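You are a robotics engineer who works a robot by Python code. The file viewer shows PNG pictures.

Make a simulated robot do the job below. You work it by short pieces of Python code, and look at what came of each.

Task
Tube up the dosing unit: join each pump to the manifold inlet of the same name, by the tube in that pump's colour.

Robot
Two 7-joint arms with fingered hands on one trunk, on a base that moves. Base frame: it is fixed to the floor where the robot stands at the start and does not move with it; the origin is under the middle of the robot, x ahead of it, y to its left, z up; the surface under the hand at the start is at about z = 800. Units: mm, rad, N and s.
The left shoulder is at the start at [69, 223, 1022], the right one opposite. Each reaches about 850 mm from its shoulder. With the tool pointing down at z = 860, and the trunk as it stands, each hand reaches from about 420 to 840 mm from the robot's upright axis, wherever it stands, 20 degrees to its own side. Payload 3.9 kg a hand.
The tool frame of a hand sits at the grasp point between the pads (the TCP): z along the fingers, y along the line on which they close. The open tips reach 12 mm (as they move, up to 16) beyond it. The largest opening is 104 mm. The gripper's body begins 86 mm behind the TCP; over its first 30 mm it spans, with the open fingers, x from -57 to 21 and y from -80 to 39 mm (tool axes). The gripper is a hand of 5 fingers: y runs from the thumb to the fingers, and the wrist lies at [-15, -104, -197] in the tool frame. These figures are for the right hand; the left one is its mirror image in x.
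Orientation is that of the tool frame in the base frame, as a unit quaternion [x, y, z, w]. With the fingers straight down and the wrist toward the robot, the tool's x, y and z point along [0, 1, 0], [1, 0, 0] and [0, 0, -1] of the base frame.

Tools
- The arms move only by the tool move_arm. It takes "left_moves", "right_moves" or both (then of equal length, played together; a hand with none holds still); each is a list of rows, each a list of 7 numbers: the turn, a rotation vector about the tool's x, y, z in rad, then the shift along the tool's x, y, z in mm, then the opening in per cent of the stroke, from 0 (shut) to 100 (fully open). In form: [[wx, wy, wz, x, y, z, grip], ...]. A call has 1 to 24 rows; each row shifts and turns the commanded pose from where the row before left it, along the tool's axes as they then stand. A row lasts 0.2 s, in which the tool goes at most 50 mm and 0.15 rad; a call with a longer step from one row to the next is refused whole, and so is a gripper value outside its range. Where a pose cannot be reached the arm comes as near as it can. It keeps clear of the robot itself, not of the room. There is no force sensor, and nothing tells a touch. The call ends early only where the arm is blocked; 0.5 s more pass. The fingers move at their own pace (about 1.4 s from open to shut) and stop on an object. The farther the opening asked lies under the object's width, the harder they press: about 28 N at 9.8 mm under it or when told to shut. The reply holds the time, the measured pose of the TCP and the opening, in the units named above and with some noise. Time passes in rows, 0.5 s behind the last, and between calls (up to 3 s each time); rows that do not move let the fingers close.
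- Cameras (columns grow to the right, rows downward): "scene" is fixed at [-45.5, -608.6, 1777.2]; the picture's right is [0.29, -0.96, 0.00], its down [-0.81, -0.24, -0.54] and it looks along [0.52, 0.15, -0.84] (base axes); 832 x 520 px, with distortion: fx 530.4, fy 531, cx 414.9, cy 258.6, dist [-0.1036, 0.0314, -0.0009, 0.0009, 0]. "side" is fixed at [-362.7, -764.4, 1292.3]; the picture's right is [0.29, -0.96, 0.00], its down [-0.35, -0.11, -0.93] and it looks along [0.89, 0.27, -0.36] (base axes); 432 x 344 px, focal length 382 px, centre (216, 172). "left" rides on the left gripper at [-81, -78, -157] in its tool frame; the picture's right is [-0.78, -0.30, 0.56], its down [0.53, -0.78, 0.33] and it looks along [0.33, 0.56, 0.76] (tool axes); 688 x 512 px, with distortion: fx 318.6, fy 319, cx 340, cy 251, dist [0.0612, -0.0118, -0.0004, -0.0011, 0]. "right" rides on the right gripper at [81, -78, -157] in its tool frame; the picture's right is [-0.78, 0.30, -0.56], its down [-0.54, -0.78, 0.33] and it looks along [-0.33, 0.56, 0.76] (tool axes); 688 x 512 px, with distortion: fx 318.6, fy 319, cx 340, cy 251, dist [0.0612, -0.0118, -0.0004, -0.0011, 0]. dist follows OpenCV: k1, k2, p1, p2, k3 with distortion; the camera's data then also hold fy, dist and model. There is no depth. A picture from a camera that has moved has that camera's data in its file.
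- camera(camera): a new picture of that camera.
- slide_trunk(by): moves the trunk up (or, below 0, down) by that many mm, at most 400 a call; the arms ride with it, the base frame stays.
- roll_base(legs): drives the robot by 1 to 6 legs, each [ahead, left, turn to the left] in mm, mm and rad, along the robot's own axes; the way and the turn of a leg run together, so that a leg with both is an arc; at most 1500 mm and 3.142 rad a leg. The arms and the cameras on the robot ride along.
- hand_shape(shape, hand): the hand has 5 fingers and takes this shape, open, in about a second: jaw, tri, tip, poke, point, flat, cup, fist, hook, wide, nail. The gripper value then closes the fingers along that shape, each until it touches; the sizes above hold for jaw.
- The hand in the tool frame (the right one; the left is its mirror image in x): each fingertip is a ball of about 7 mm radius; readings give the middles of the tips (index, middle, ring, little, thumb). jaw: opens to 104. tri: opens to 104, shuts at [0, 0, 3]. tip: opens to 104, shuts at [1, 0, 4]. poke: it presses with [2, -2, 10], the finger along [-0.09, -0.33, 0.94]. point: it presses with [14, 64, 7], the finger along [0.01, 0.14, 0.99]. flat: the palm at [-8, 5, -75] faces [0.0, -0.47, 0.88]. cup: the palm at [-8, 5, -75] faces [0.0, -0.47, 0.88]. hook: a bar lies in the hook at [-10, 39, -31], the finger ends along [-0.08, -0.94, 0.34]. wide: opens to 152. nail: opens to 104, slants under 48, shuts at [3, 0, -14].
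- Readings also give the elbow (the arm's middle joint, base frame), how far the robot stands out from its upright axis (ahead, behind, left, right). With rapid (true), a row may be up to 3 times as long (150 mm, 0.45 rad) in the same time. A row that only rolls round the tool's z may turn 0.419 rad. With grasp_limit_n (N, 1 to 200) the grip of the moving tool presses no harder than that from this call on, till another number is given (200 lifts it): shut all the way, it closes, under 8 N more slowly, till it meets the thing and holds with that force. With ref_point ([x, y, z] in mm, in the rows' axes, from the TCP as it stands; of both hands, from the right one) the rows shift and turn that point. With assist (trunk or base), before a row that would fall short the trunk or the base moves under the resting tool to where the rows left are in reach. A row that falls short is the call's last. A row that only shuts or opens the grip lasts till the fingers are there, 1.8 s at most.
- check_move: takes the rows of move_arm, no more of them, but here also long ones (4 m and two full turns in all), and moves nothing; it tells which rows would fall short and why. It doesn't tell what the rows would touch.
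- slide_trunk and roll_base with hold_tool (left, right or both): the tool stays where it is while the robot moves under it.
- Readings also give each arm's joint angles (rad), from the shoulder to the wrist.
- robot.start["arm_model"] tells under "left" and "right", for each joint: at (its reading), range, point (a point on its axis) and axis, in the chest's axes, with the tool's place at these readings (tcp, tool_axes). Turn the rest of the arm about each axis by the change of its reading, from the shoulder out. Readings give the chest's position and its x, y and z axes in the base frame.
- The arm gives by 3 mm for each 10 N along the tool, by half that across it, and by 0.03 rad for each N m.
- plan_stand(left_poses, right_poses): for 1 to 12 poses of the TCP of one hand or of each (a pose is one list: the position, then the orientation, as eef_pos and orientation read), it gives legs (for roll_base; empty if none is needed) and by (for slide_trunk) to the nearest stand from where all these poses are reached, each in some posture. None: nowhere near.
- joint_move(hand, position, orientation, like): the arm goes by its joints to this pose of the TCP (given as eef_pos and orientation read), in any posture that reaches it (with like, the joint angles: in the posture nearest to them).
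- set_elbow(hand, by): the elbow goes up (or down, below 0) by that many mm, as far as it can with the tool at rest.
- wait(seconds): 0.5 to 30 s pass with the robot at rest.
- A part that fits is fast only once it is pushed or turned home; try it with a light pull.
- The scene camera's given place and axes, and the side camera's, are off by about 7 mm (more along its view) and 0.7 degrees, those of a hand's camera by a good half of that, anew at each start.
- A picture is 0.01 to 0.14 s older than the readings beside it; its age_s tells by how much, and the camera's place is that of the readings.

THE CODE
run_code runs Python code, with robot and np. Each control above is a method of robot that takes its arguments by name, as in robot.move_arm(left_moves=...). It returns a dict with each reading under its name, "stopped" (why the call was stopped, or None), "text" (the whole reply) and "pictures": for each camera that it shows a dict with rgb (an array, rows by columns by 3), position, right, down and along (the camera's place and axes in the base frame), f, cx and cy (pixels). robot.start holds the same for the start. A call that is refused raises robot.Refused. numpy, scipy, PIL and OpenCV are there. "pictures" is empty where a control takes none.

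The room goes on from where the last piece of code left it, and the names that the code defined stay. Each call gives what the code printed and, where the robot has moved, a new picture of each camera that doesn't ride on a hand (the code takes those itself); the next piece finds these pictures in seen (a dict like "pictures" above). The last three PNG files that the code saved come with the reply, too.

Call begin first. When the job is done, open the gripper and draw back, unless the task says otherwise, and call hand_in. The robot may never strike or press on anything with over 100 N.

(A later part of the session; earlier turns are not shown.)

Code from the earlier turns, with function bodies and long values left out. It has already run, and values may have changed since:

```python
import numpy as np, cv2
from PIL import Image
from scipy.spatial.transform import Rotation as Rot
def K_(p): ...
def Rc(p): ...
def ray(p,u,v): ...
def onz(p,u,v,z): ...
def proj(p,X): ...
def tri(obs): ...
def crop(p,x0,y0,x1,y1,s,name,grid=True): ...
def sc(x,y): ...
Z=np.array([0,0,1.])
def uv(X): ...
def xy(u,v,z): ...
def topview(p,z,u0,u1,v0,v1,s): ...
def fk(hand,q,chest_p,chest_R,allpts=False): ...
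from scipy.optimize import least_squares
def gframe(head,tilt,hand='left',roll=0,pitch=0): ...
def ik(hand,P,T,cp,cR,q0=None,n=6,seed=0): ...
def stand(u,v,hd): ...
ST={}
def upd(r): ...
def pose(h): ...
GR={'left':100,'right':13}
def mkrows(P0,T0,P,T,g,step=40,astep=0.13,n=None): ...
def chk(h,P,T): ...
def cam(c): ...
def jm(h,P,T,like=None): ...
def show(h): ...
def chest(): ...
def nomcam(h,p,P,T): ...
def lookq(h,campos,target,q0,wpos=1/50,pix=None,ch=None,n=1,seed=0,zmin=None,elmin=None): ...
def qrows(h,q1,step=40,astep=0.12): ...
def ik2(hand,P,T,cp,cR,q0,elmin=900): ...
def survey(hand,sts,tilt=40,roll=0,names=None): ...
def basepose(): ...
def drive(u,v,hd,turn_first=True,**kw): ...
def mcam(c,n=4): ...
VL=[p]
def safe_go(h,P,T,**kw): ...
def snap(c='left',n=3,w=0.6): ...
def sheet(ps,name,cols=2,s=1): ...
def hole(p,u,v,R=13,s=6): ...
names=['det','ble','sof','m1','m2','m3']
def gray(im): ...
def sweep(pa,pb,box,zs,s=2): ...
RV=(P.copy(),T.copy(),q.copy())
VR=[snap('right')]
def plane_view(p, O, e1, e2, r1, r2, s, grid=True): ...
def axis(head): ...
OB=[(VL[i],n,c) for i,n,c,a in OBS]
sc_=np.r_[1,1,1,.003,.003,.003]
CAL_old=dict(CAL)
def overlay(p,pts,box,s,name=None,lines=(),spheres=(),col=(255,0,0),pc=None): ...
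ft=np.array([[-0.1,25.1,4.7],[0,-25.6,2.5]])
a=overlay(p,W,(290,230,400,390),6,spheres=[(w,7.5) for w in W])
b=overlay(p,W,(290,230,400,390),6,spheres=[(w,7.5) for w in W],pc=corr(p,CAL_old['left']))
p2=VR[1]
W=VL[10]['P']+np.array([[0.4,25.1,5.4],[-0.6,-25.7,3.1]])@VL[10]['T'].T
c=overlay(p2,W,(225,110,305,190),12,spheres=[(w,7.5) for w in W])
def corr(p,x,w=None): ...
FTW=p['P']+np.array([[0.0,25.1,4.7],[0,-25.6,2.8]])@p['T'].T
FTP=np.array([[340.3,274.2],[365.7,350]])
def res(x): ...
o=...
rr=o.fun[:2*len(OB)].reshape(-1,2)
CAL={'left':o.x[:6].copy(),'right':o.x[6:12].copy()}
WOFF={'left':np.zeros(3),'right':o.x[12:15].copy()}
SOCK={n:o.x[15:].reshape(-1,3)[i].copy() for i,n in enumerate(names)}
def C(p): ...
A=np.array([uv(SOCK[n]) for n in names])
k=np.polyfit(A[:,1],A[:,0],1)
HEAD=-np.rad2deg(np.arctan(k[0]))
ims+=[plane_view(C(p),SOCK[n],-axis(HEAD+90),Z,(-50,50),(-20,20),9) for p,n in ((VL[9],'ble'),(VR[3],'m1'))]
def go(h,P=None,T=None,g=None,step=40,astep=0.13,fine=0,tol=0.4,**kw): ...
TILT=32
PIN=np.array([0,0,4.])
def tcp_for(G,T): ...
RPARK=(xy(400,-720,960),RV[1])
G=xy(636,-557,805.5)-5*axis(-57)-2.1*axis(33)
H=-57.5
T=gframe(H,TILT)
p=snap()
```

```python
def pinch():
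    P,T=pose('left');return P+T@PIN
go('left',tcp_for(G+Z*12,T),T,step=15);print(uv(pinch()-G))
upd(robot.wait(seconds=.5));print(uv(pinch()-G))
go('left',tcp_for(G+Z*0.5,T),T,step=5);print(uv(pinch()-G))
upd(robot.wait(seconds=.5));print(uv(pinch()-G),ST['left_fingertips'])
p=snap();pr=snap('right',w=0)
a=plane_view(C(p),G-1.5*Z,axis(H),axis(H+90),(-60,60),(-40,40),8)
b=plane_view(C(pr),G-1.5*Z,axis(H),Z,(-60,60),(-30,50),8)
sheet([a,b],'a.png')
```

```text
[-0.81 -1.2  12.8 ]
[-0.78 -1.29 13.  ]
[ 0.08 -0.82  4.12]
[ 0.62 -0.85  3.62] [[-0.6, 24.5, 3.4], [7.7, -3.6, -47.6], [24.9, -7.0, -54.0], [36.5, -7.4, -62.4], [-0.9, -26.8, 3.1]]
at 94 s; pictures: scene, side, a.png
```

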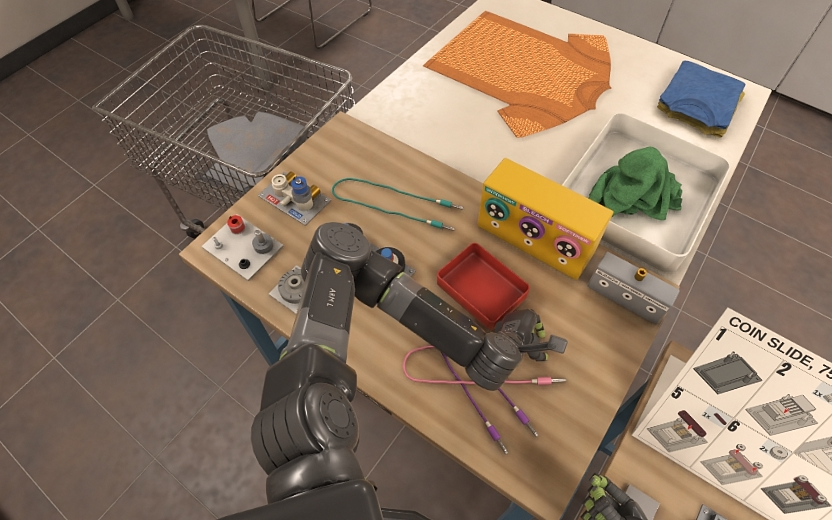

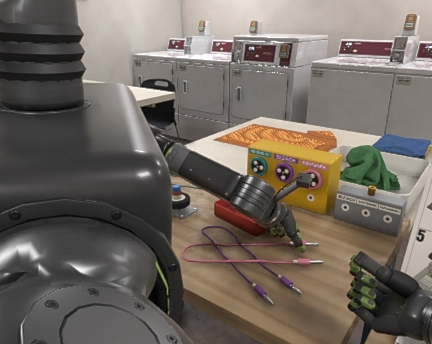

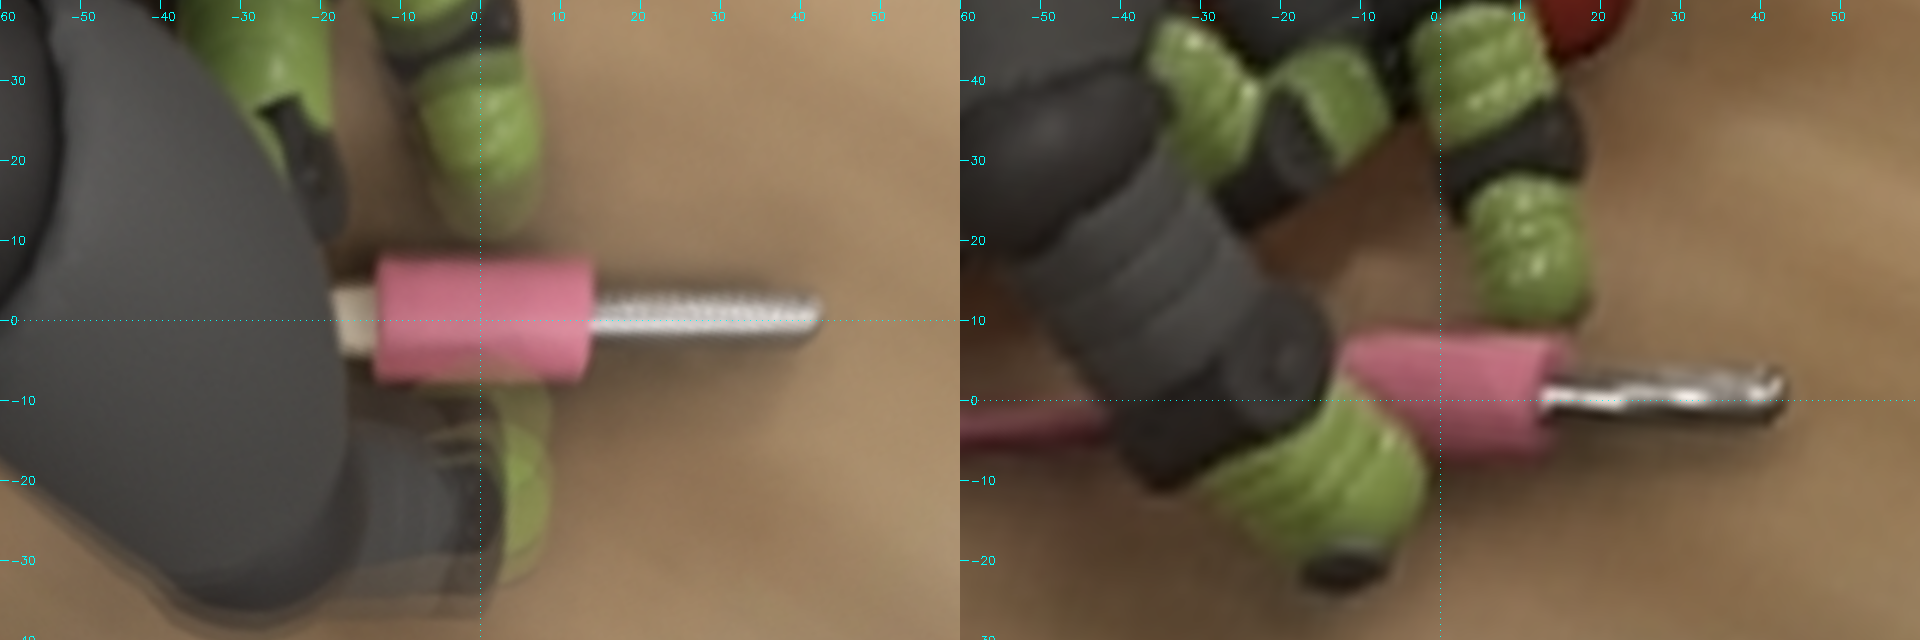

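```python
r=upd(robot.wait(seconds=.5));print(r['text'][:420]);print(uv(pinch()-G))
ps=[cam('left') for i in range(3)]
for q in ps: q['c']='left';print(q['age_s'],q['position'])
sheet([plane_view(C(q),G-1.5*Z,axis(H),axis(H+90),(-35,50),(-40,40),7) for q in ps],'a.png',cols=3)
```

```text
time_s: 94.9
left_eef_pos: [424.0, -724.1, 812.1]
left_orientation: [0.592, 0.757, -0.172, 0.217]
left_grip_width: 41.8
left_shape: tip
left_fingertips: [[0.0, 26.4, 4.4], [7.3, -3.3, -46.9], [25.3, -7.1, -55.1], [36.3, -7.6, -62.1], [-0.1, -31.0, 2.5]]
left_joint angles: [0.663, 1.19, -1.1, 2.112, 0.218, -1.386, 2.489]
left_elbow: [368.6, -349.2, 1043.4]
right_eef_pos: [152.6, -808.2, 960.0]
right_orientation: [-0.5
[ 0.5  -1.1   3.21]
0.049 [ 345.8 -727.8  987.6]
0.049 [ 345.8 -727.8  987.6]
0.049 [ 345.8 -727.8  987.6]
at 95 s; pictures: scene, side, a.png
```

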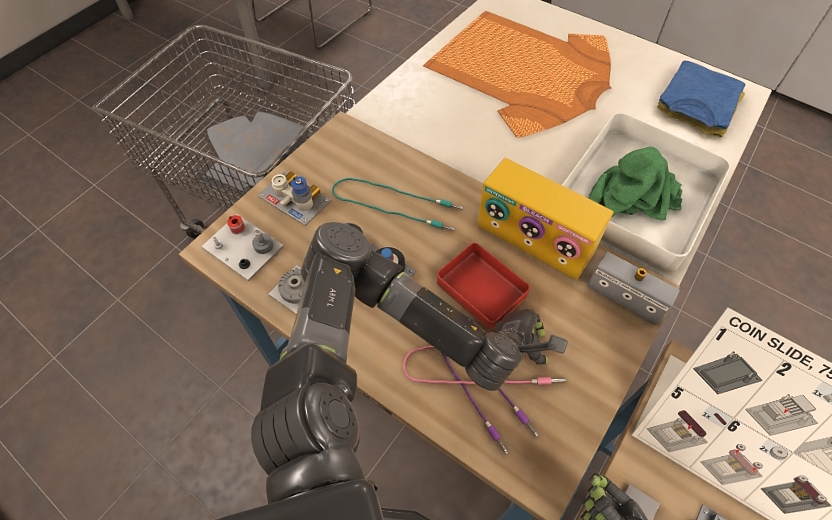

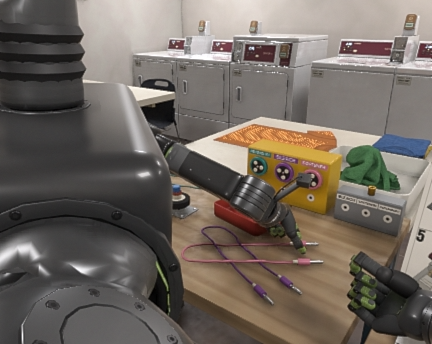

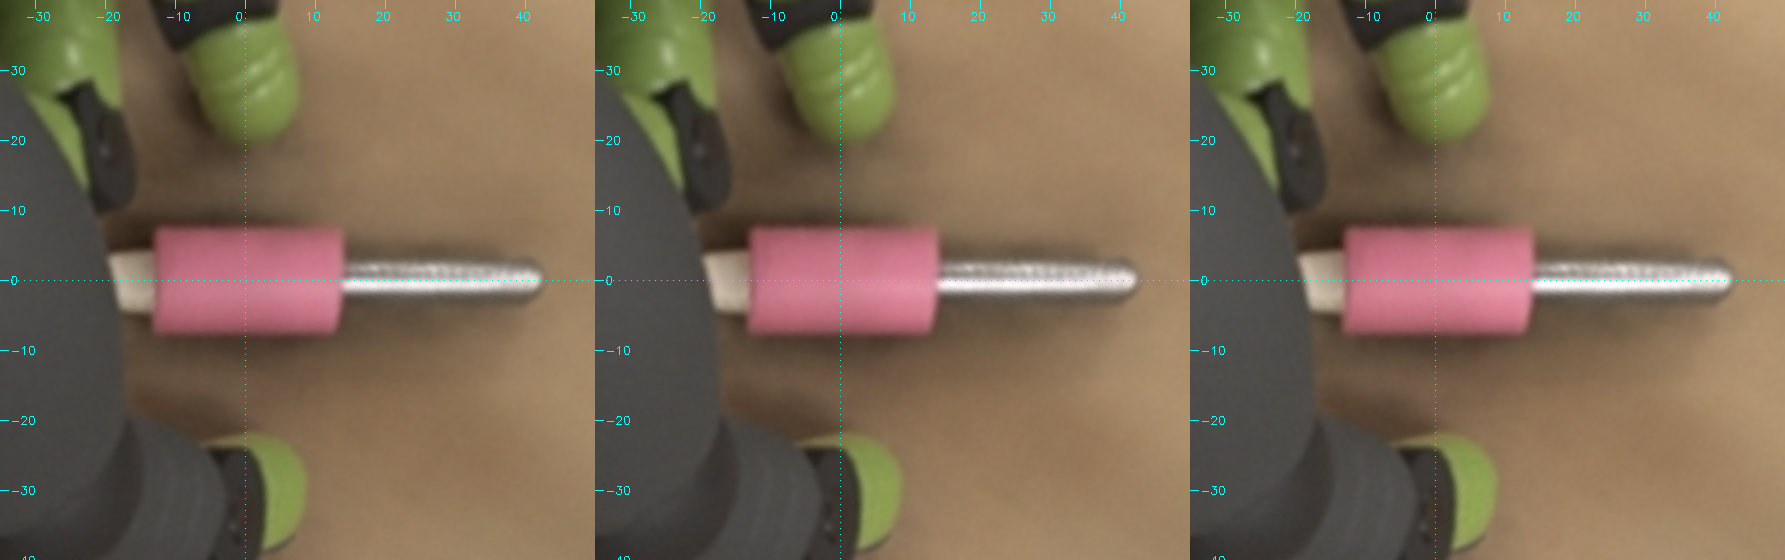

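```python
pnow=ps[0]
r=upd(robot.move_arm(left_moves=mkrows(*pose('left'),pose('left')[0]+Z*2,pose('left')[1],35)));print(uv(pinch()-G),ST['left_grip_width'])
r=upd(robot.wait(seconds=1));print(uv(pinch()-G),ST['left_grip_width'])
r=upd(robot.move_arm(left_moves=mkrows(*pose('left'),pose('left')[0]+Z*2,pose('left')[1],35)));print(uv(pinch()-G),ST['left_grip_width'])
r=upd(robot.wait(seconds=1));print(uv(pinch()-G),ST['left_grip_width'],ST['left_fingertips'])
ims=[]
for p in (VL[6],VL[8],VL[0],VL[10],pnow,VR[1],VR[3],VR[2]):
    c=C(p);d=c['position']-G;print(np.round([d@axis(H),d@axis(H+90),d[2]]))
    ims.append(plane_view(c,G-1.5*Z,axis(H),axis(H+90),(5,55),(-12,12),14))
sheet(ims,'a.png',cols=2)
```

```text
[ 0.07 -2.72  4.81] 37.8
[-0.66 -0.85  3.81] 36.1
[ 0.01 -1.88  5.6 ] 36.8
[ 0.11 -2.17  6.01] 36.8 [[0.0, 25.2, 3.8], [7.3, -3.3, -46.9], [25.3, -7.1, -55.1], [36.3, -7.6, -62.1], [0.0, -25.8, 2.5]]
[ 64.  -0. 243.]
[ 40. -66. 234.]
[-54. -32. 315.]
[-70. -38. 266.]
[-21. -75. 179.]
[ 108. -261.  187.]
[ 121. -209.  155.]
[ 113. -317.  161.]
at 98 s; pictures: scene, side, a.png
```

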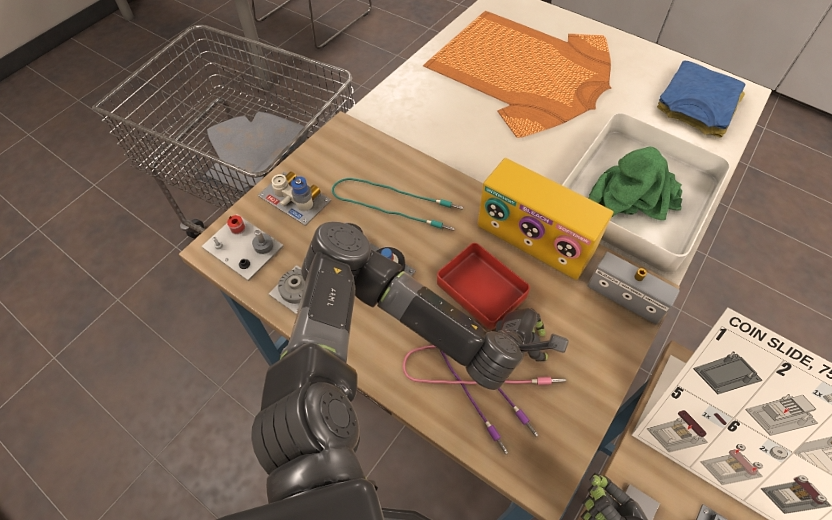

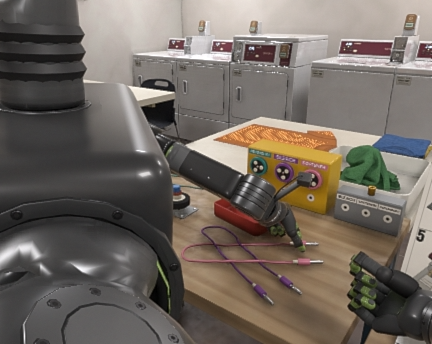

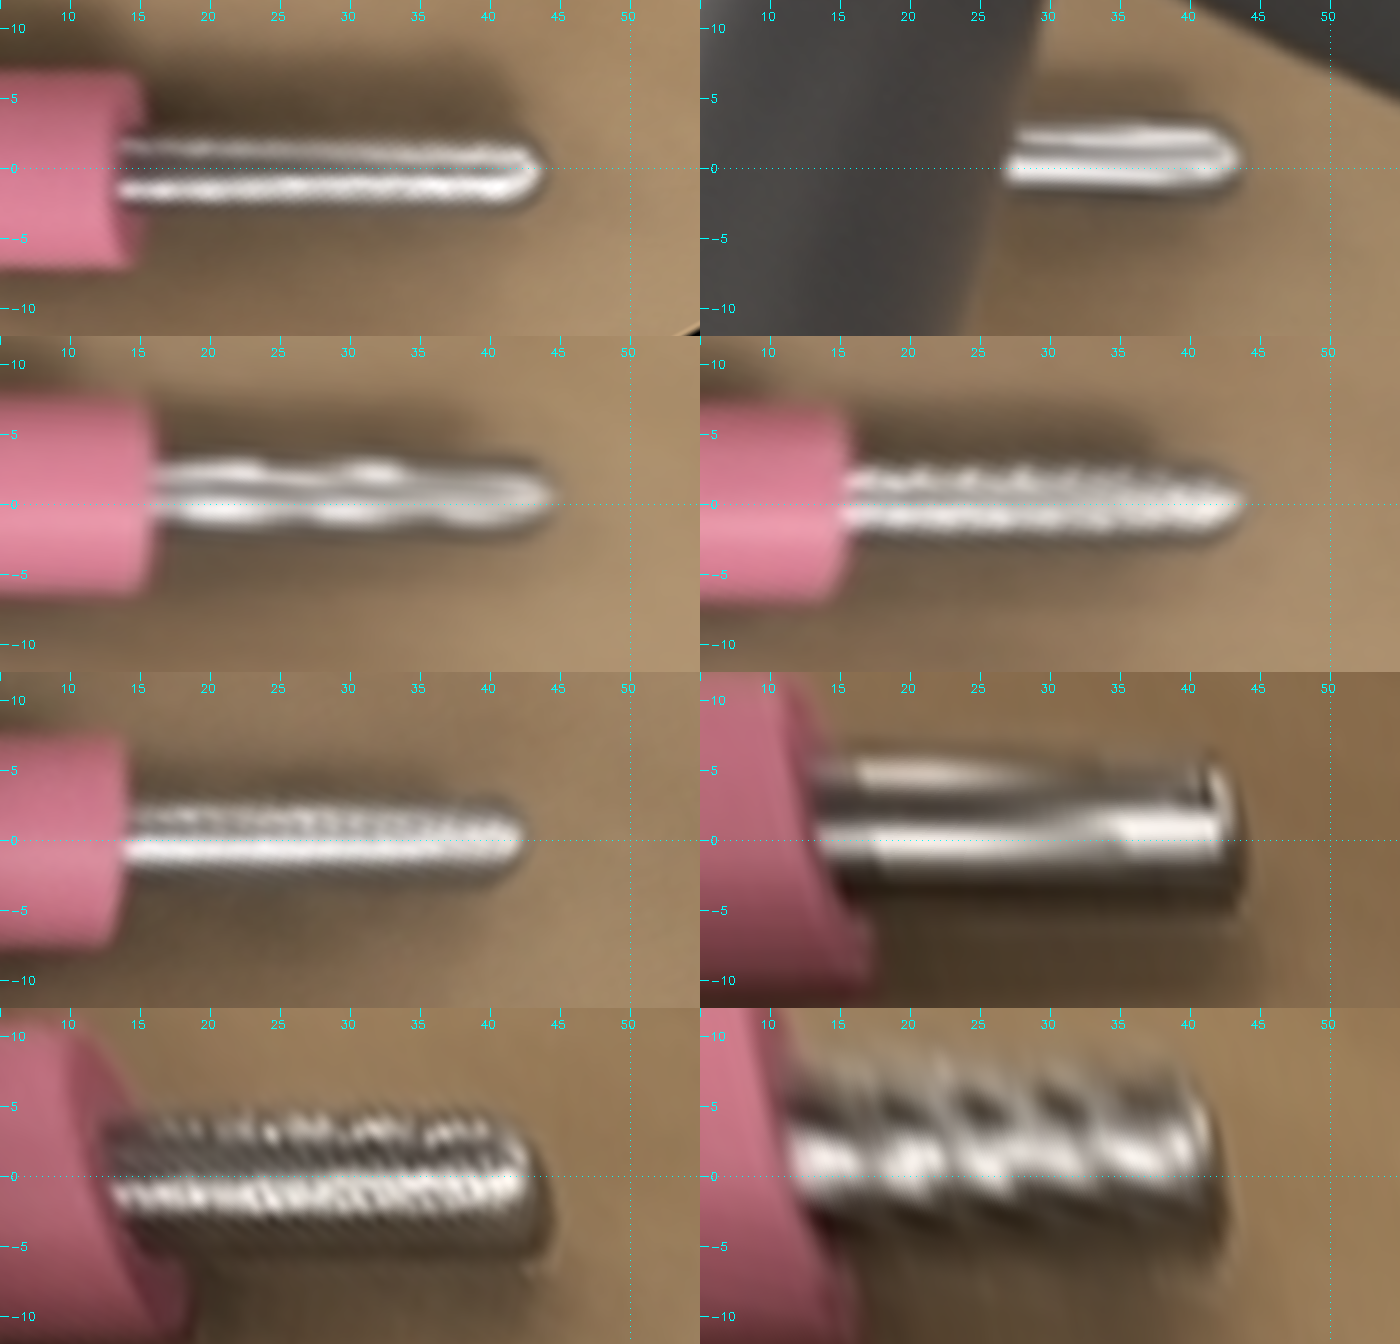

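```python
def nudge(d,h='left',n=1,w=0.5,R=None,**kw):
    P0,T0=pose(h);T1=T0 if R is None else R@T0
    r=upd(robot.move_arm(**{h+'_moves':mkrows(P0,T0,P0+d,T1,GR[h],n=n)},**kw))
    if w: upd(robot.wait(seconds=w))
    return r
def rel(G,H): d=pinch()-G;return np.array([d@axis(H),d@axis(H+90),d[2]])
print(rel(G,H))
nudge(-2.7*axis(H)+1.1*axis(H+90)-1.9*Z);print(rel(G,H),ST['left_grip_width'])
def grip(g,h='left',**kw):
    GR[h]=g;r=upd(robot.move_arm(**{h+'_moves':[[0,0,0,0,0,0,g]]},**kw));upd(robot.wait(seconds=.5));print('grip',g,ST[h+'_grip_width'],ST[h+'_fingertips'][0],ST[h+'_fingertips'][4])
grip(0);print(rel(G,H))
p=snap(w=0);pr=snap('right',w=0)
a=plane_view(C(p),G-1.5*Z,axis(H),axis(H+90),(-60,60),(-40,40),8)
b=plane_view(C(pr),G-1.5*Z,axis(H),Z,(-60,60),(-30,50),8)
sheet([a,b],'a.png')
```

```text
[ 1.89 -1.08  6.01]
[-2.25  2.13  2.71] 36.9
grip 0 9.3 [-0.7, 9.0, 4.4] [-0.3, -12.1, 3.4]
[-2.13  2.2   2.91]
at 102 s; pictures: scene, side, a.png
```

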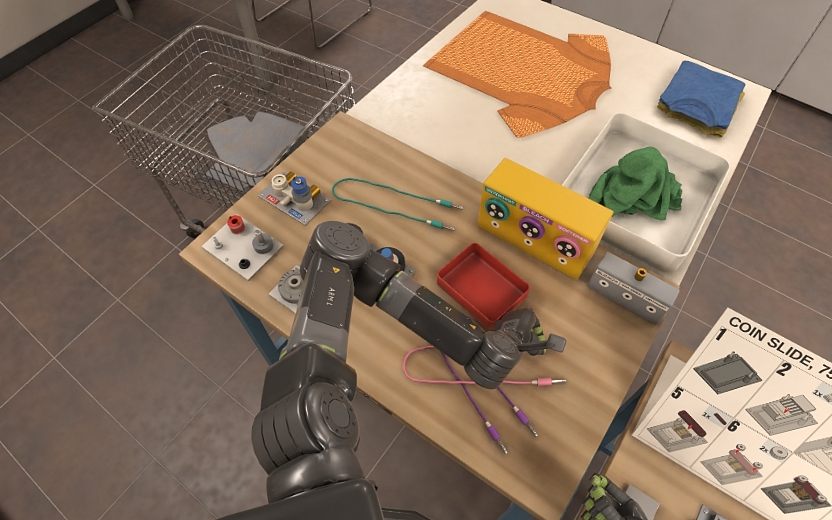

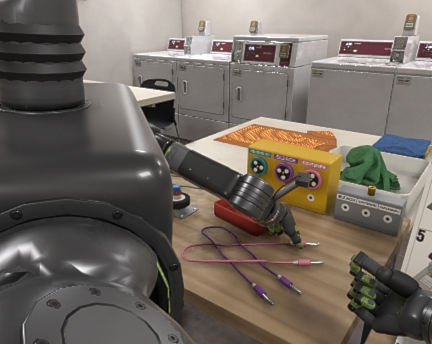

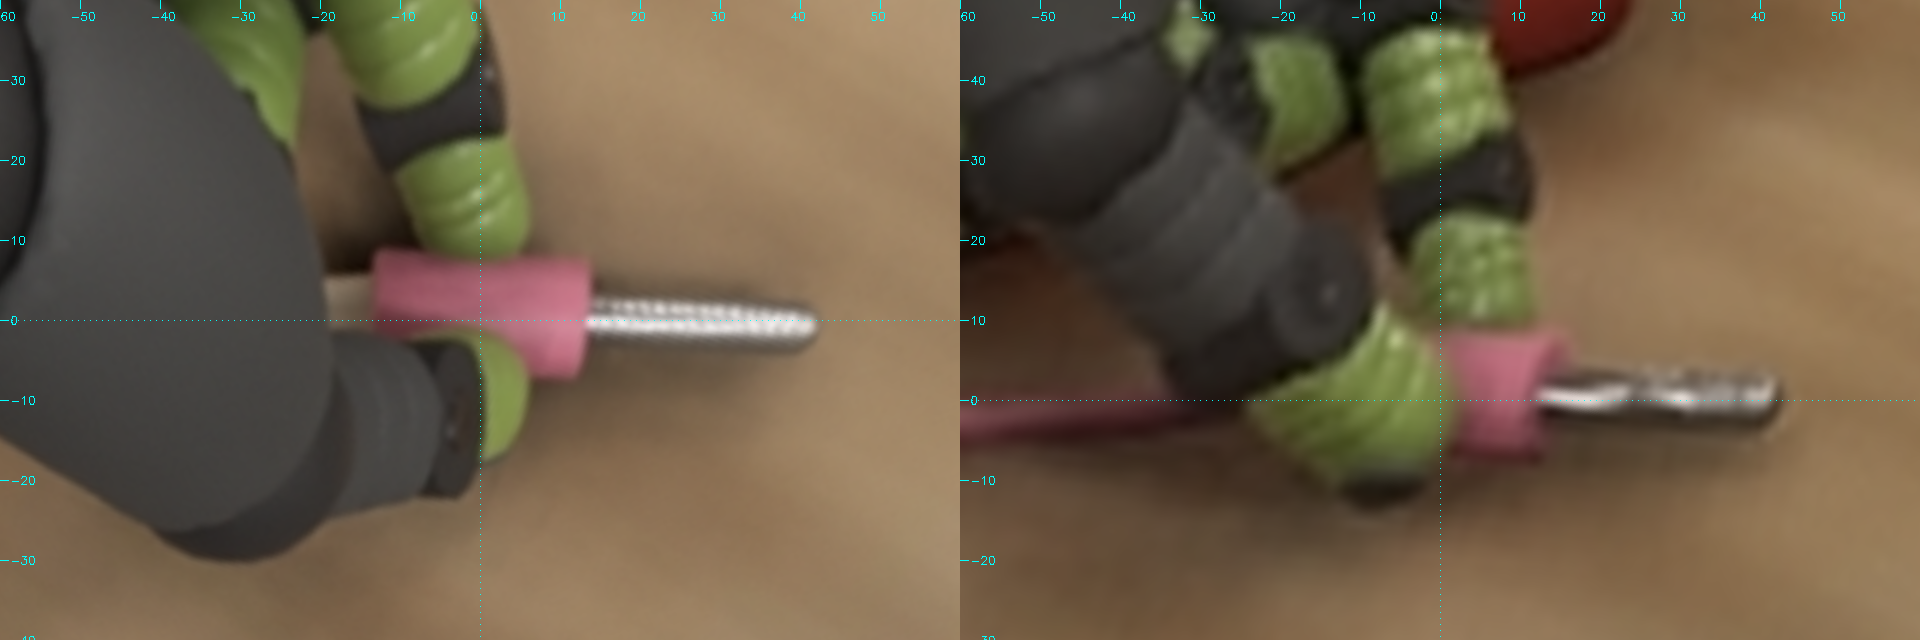

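```python
T2=gframe(-45,35);P2=xy(630.08,-569.85,951.6)
a=plane_view(C(VR[2]),P2+T2@np.array([0,-14,4]),axis(-45),Z,(-80,40),(-30,50),8)
nudge(Z*4);nudge(Z*4);print(rel(G,H),ST['left_grip_width'],ST['left_fingertips'])
p=snap(w=0);pr=snap('right',w=0);Gp=pinch()
b=plane_view(C(p),Gp,axis(H),axis(H+90),(-60,60),(-40,40),8)
c=plane_view(C(pr),Gp,axis(H),Z,(-60,60),(-30,50),8)
sheet([a,b,c],'a.png')
```

```text
[-2.47  1.67 10.61] 9.3 [[-0.7, 9.0, 4.4], [7.4, -1.7, -59.6], [25.5, -4.0, -66.3], [36.9, -6.1, -69.8], [-0.3, -12.1, 3.4]]
at 104 s; pictures: scene, side, a.png
```

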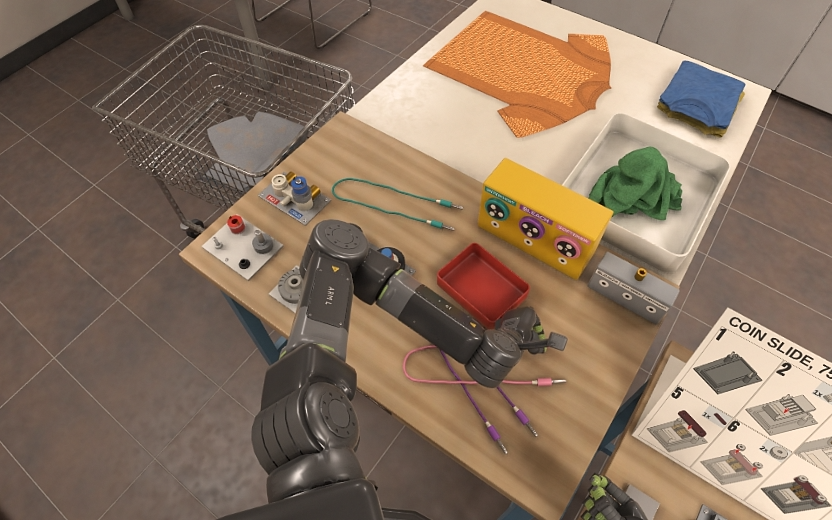

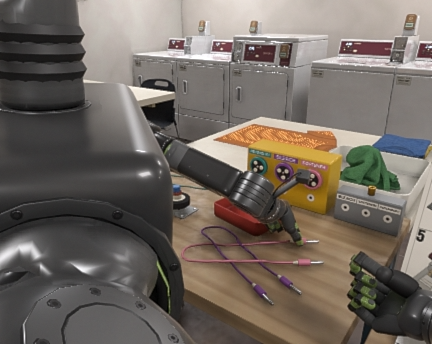

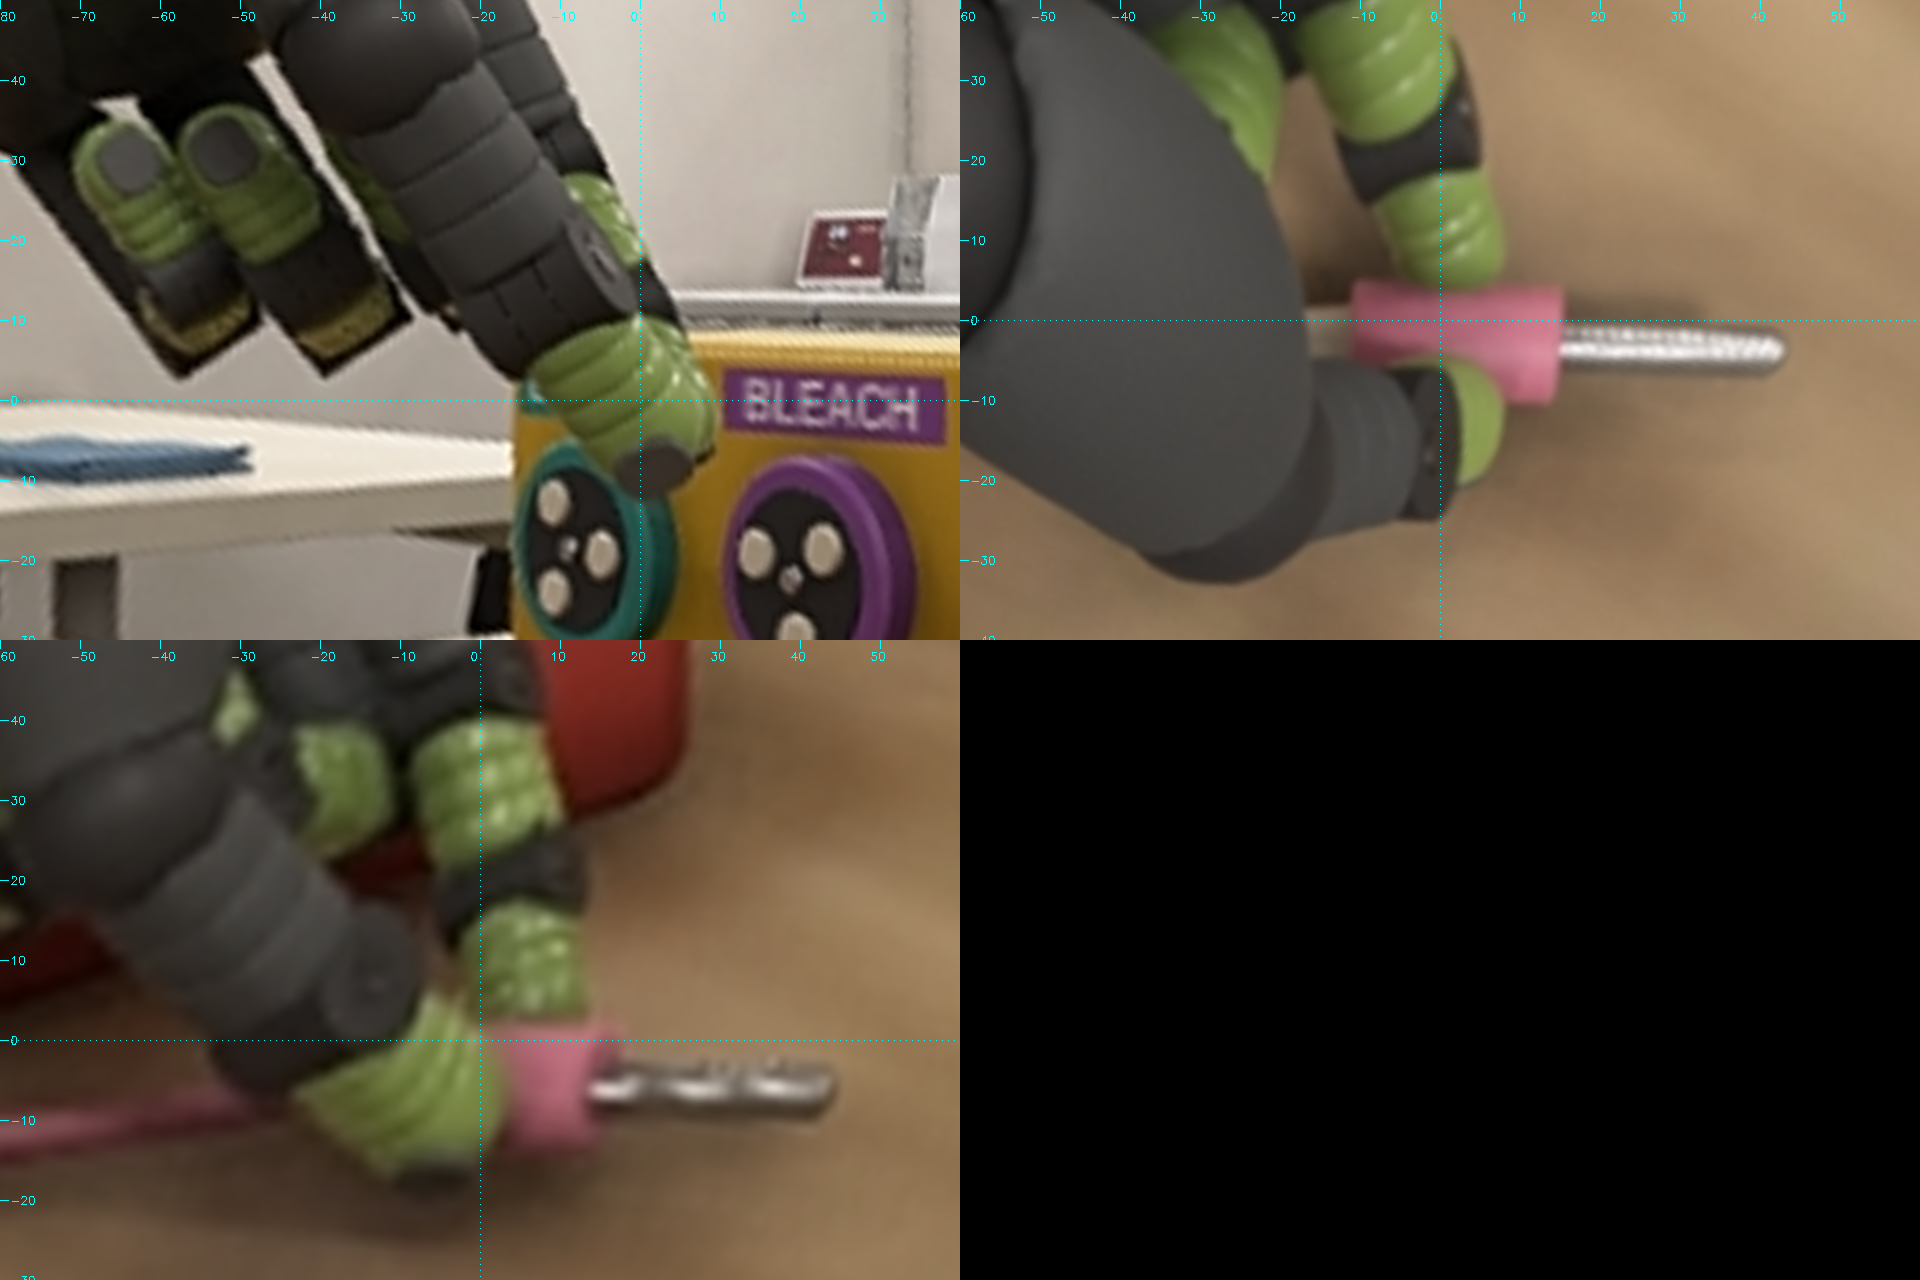

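```python
nudge(-Z*7.5,n=2);print(rel(G,H))
grip(25)
nudge(Z*5)
T=gframe(H,TILT,roll=-7)
G2=G-1.5*axis(H)+0.8*axis(H+90)
go('left',tcp_for(G2+Z*8,T),T,fine=1);print(rel(G2,H),ST['left_grip_width'])
for i in range(5):
    d=rel(G2,H)
    nudge(-Z*2-.5*d[0]*axis(H)-.5*d[1]*axis(H+90));print(rel(G2,H),ST['left_grip_width'],ST['left_fingertips'][0],ST['left_fingertips'][4])
    if rel(G2,H)[2]<1.0: break
p=snap(w=0,n=1);pr=snap('right',w=0,n=1)
a=plane_view(C(p),G2-1.5*Z,axis(H),axis(H+90),(-60,60),(-40,40),8)
b=plane_view(C(pr),G2-1.5*Z,axis(H),Z,(-60,60),(-30,50),8)
sheet([a,b],'a.png')
```

```text
[-2.3   0.29  3.91]
grip 25 25.1 [0.0, 19.5, 3.9] [0.3, -21.1, 3.2]
go: off by [ 1.62 -0.03  1.43] mm 0.5 deg
[0.88 1.35 9.42] 23.2
[ 0.53 -1.26  8.02] 23.2 [0.0, 19.5, 3.9] [-0.1, -20.0, 4.0]
[-0.02 -0.18  6.03] 25.5 [0.6, 19.7, 4.1] [0.7, -21.0, 3.3]
[-0.71  1.13  6.33] 26.6 [-0.7, 19.0, 4.1] [0.7, -21.0, 3.3]
[-0.65  1.35  6.33] 25.8 [-0.7, 19.0, 4.1] [0.7, -21.0, 3.3]
[0.13 0.43 4.72] 29.0 [0.2, 20.2, 3.1] [0.7, -21.0, 3.3]
at 116 s; pictures: scene, side, a.png
```

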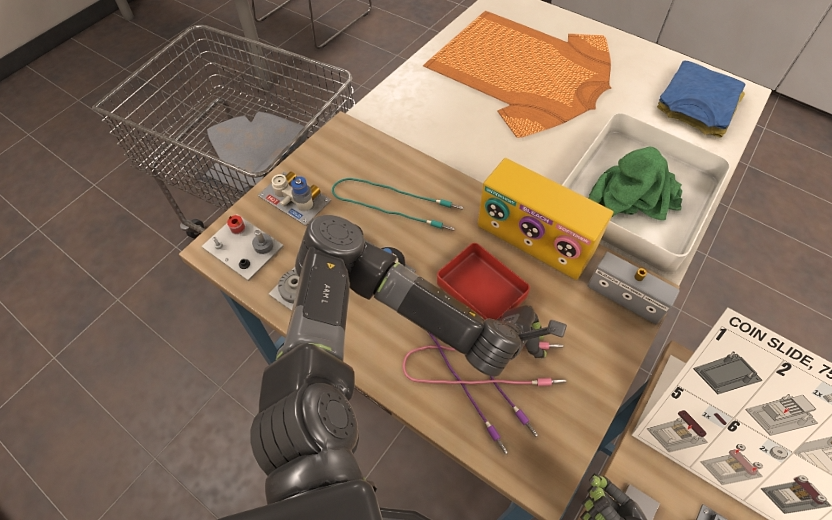

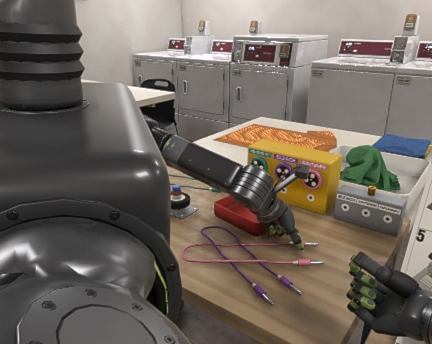

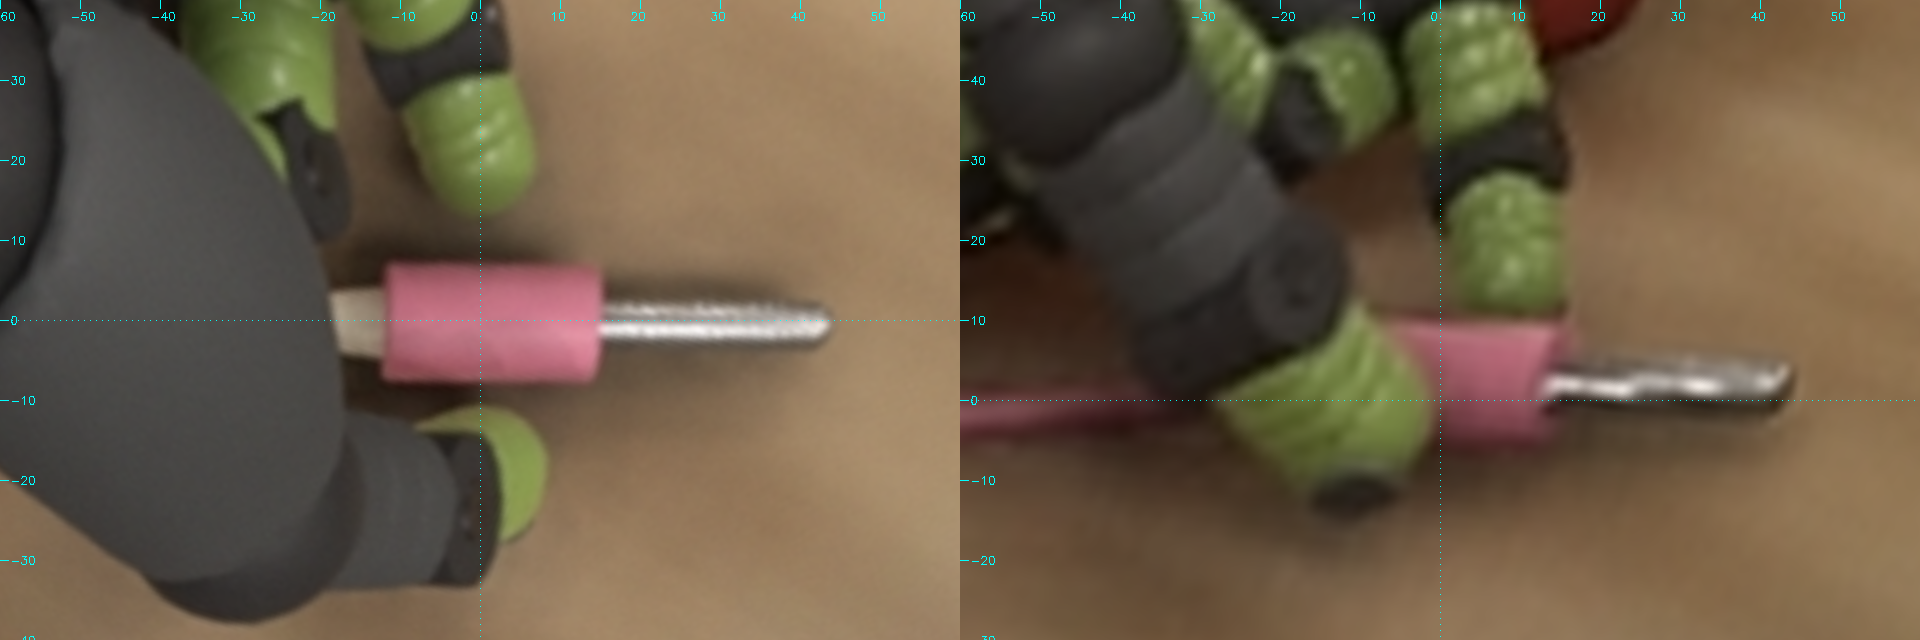

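```python
nudge(Z*10,n=2)
T=gframe(H,TILT)
go('left',tcp_for(G2+Z*9,T),T,fine=1);print(rel(G2,H),ST['left_grip_width'])
def res2(x):
    X=x[15:].reshape(-1,3)
    return np.r_[res(x),(X[:,2].mean()-841.7)*5]
o=least_squares(res2,o.x,x_scale=np.r_[sc_,sc_,np.ones(21)],loss='soft_l1')
print(o.x[:3],np.rad2deg(o.x[3:6]),o.x[6:9],np.rad2deg(o.x[9:12]),uv(o.x[12:15]));print(uv(o.x[15:].reshape(-1,3)))
rr=o.fun[:2*len(OB)].reshape(-1,2);print('rms',np.sqrt((rr**2).mean()),o.fun[2*len(OB):2*len(OB)+4])
for i,p in enumerate(VR+VL): print(i,np.round(np.mean([rr[k] for k,(j,n,c) in enumerate(OB) if j is p],0),1),end='; ')
```

```text
go: off by [1.65 0.51 0.71] mm 0.3 deg
[0.46 1.68 9.71] 27.6
[-4.75 -0.15  0.48] [-0.43  0.42  0.08] [-4.81  0.64 -8.78] [0.26 0.1  0.15] [-0.2   2.14 -2.15]
[[ 812.41 -339.1   840.96]
 [ 810.71 -420.99  841.17]
 [ 808.96 -503.12  841.46]
 [ 806.89 -598.14  841.63]
 [ 805.78 -650.13  841.77]
 [ 804.52 -701.56  842.5 ]]
rms 0.5210496385049025 [-0.97  1.69 -0.9   1.22]
0 [-0.1  0. ]; 1 [0.3 0.6]; 2 [-0.  -0.9]; 3 [-0.  -0.1]; 4 [-0.1  0.1]; 5 [-0.5  0.7]; 6 [ 0.8 -0.8]; 7 [0.2 0.8]; 8 [-0.8  0.1]; 9 [0.5 0.3]; 10 [-0.6 -0.4]; 11 [-0.7 -0.1]; 12 [-0.2  0. ]; 13 [0.5 0.1]; 14 [ 1.  -0.5]; 15 [-0.4  0.1]; 16 [-0.   0.2];
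at 120 s; pictures: scene, side
```

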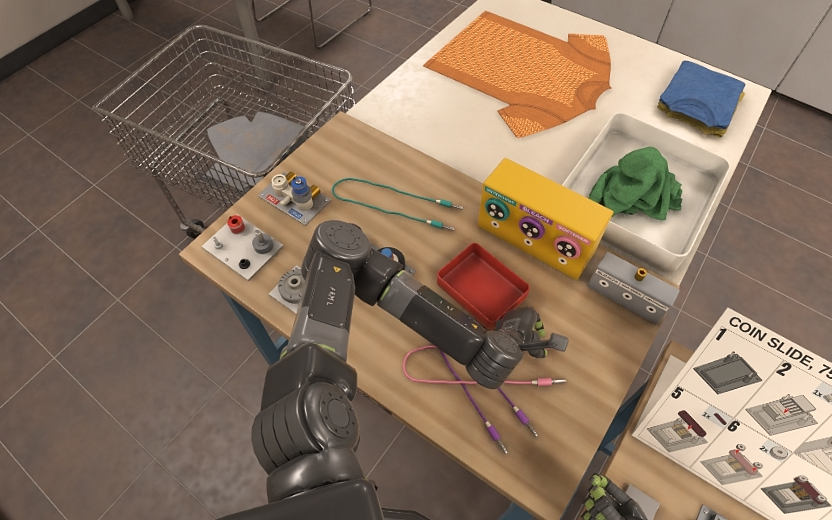

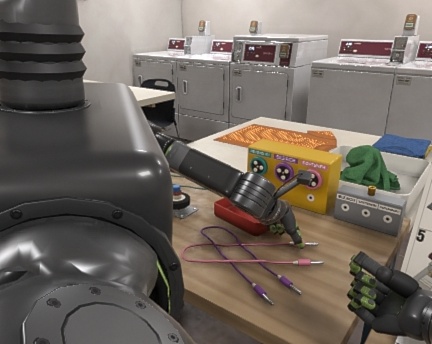

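```python
CAL={'left':o.x[:6].copy(),'right':o.x[6:12].copy()};WOFF={'left':np.zeros(3),'right':o.x[12:15].copy()};SOCK={n:o.x[15:].reshape(-1,3)[i].copy() for i,n in enumerate(names)}
ZP=808.0
def descend(G,H,zt=808.8):
    G=G.copy();G[2]=zt
    for i in range(6):
        d=rel(G,H)
        if d[2]<0.6 or (i>=3): break
        dz=d[2]-4 if d[2]>9 else d[2]
        nudge(-Z*dz-.7*d[0]*axis(H)-.7*d[1]*axis(H+90),n=max(1,int(dz/8)+1));print('  ',rel(G,H),ST['left_grip_width'])
        if dz<3 and i>=1: break
G2[2]=ZP
p=snap(w=0,n=1);a=plane_view(C(p),G2,axis(H),axis(H+90),(-60,60),(-40,40),8)
descend(G2,H)
grip(0);print(rel(G2,H))
p=snap(w=0,n=1);b=plane_view(C(p),G2,axis(H),axis(H+90),(-60,60),(-40,40),8)
nudge(Z*30,n=4);print(rel(G2,H),ST['left_grip_width'])
p=snap(w=0);pr=snap('right',w=0);Gp=pinch()
c=plane_view(C(p),Gp,axis(H),axis(H+90),(-60,60),(-40,40),8)
d=plane_view(C(pr),Gp,axis(H),Z,(-60,60),(-30,50),8)
sheet([a,b,c,d],'a.png')
```

```text
[ 0.15  0.01 -0.19] 27.6
grip 0 6.0 [-2.6, 6.6, 3.9] [0.0, -11.4, 2.0]
[-0.07 -1.28  2.81]
[ 0.17 -1.54 29.71] 0.2
at 125 s; pictures: scene, side, a.png
```

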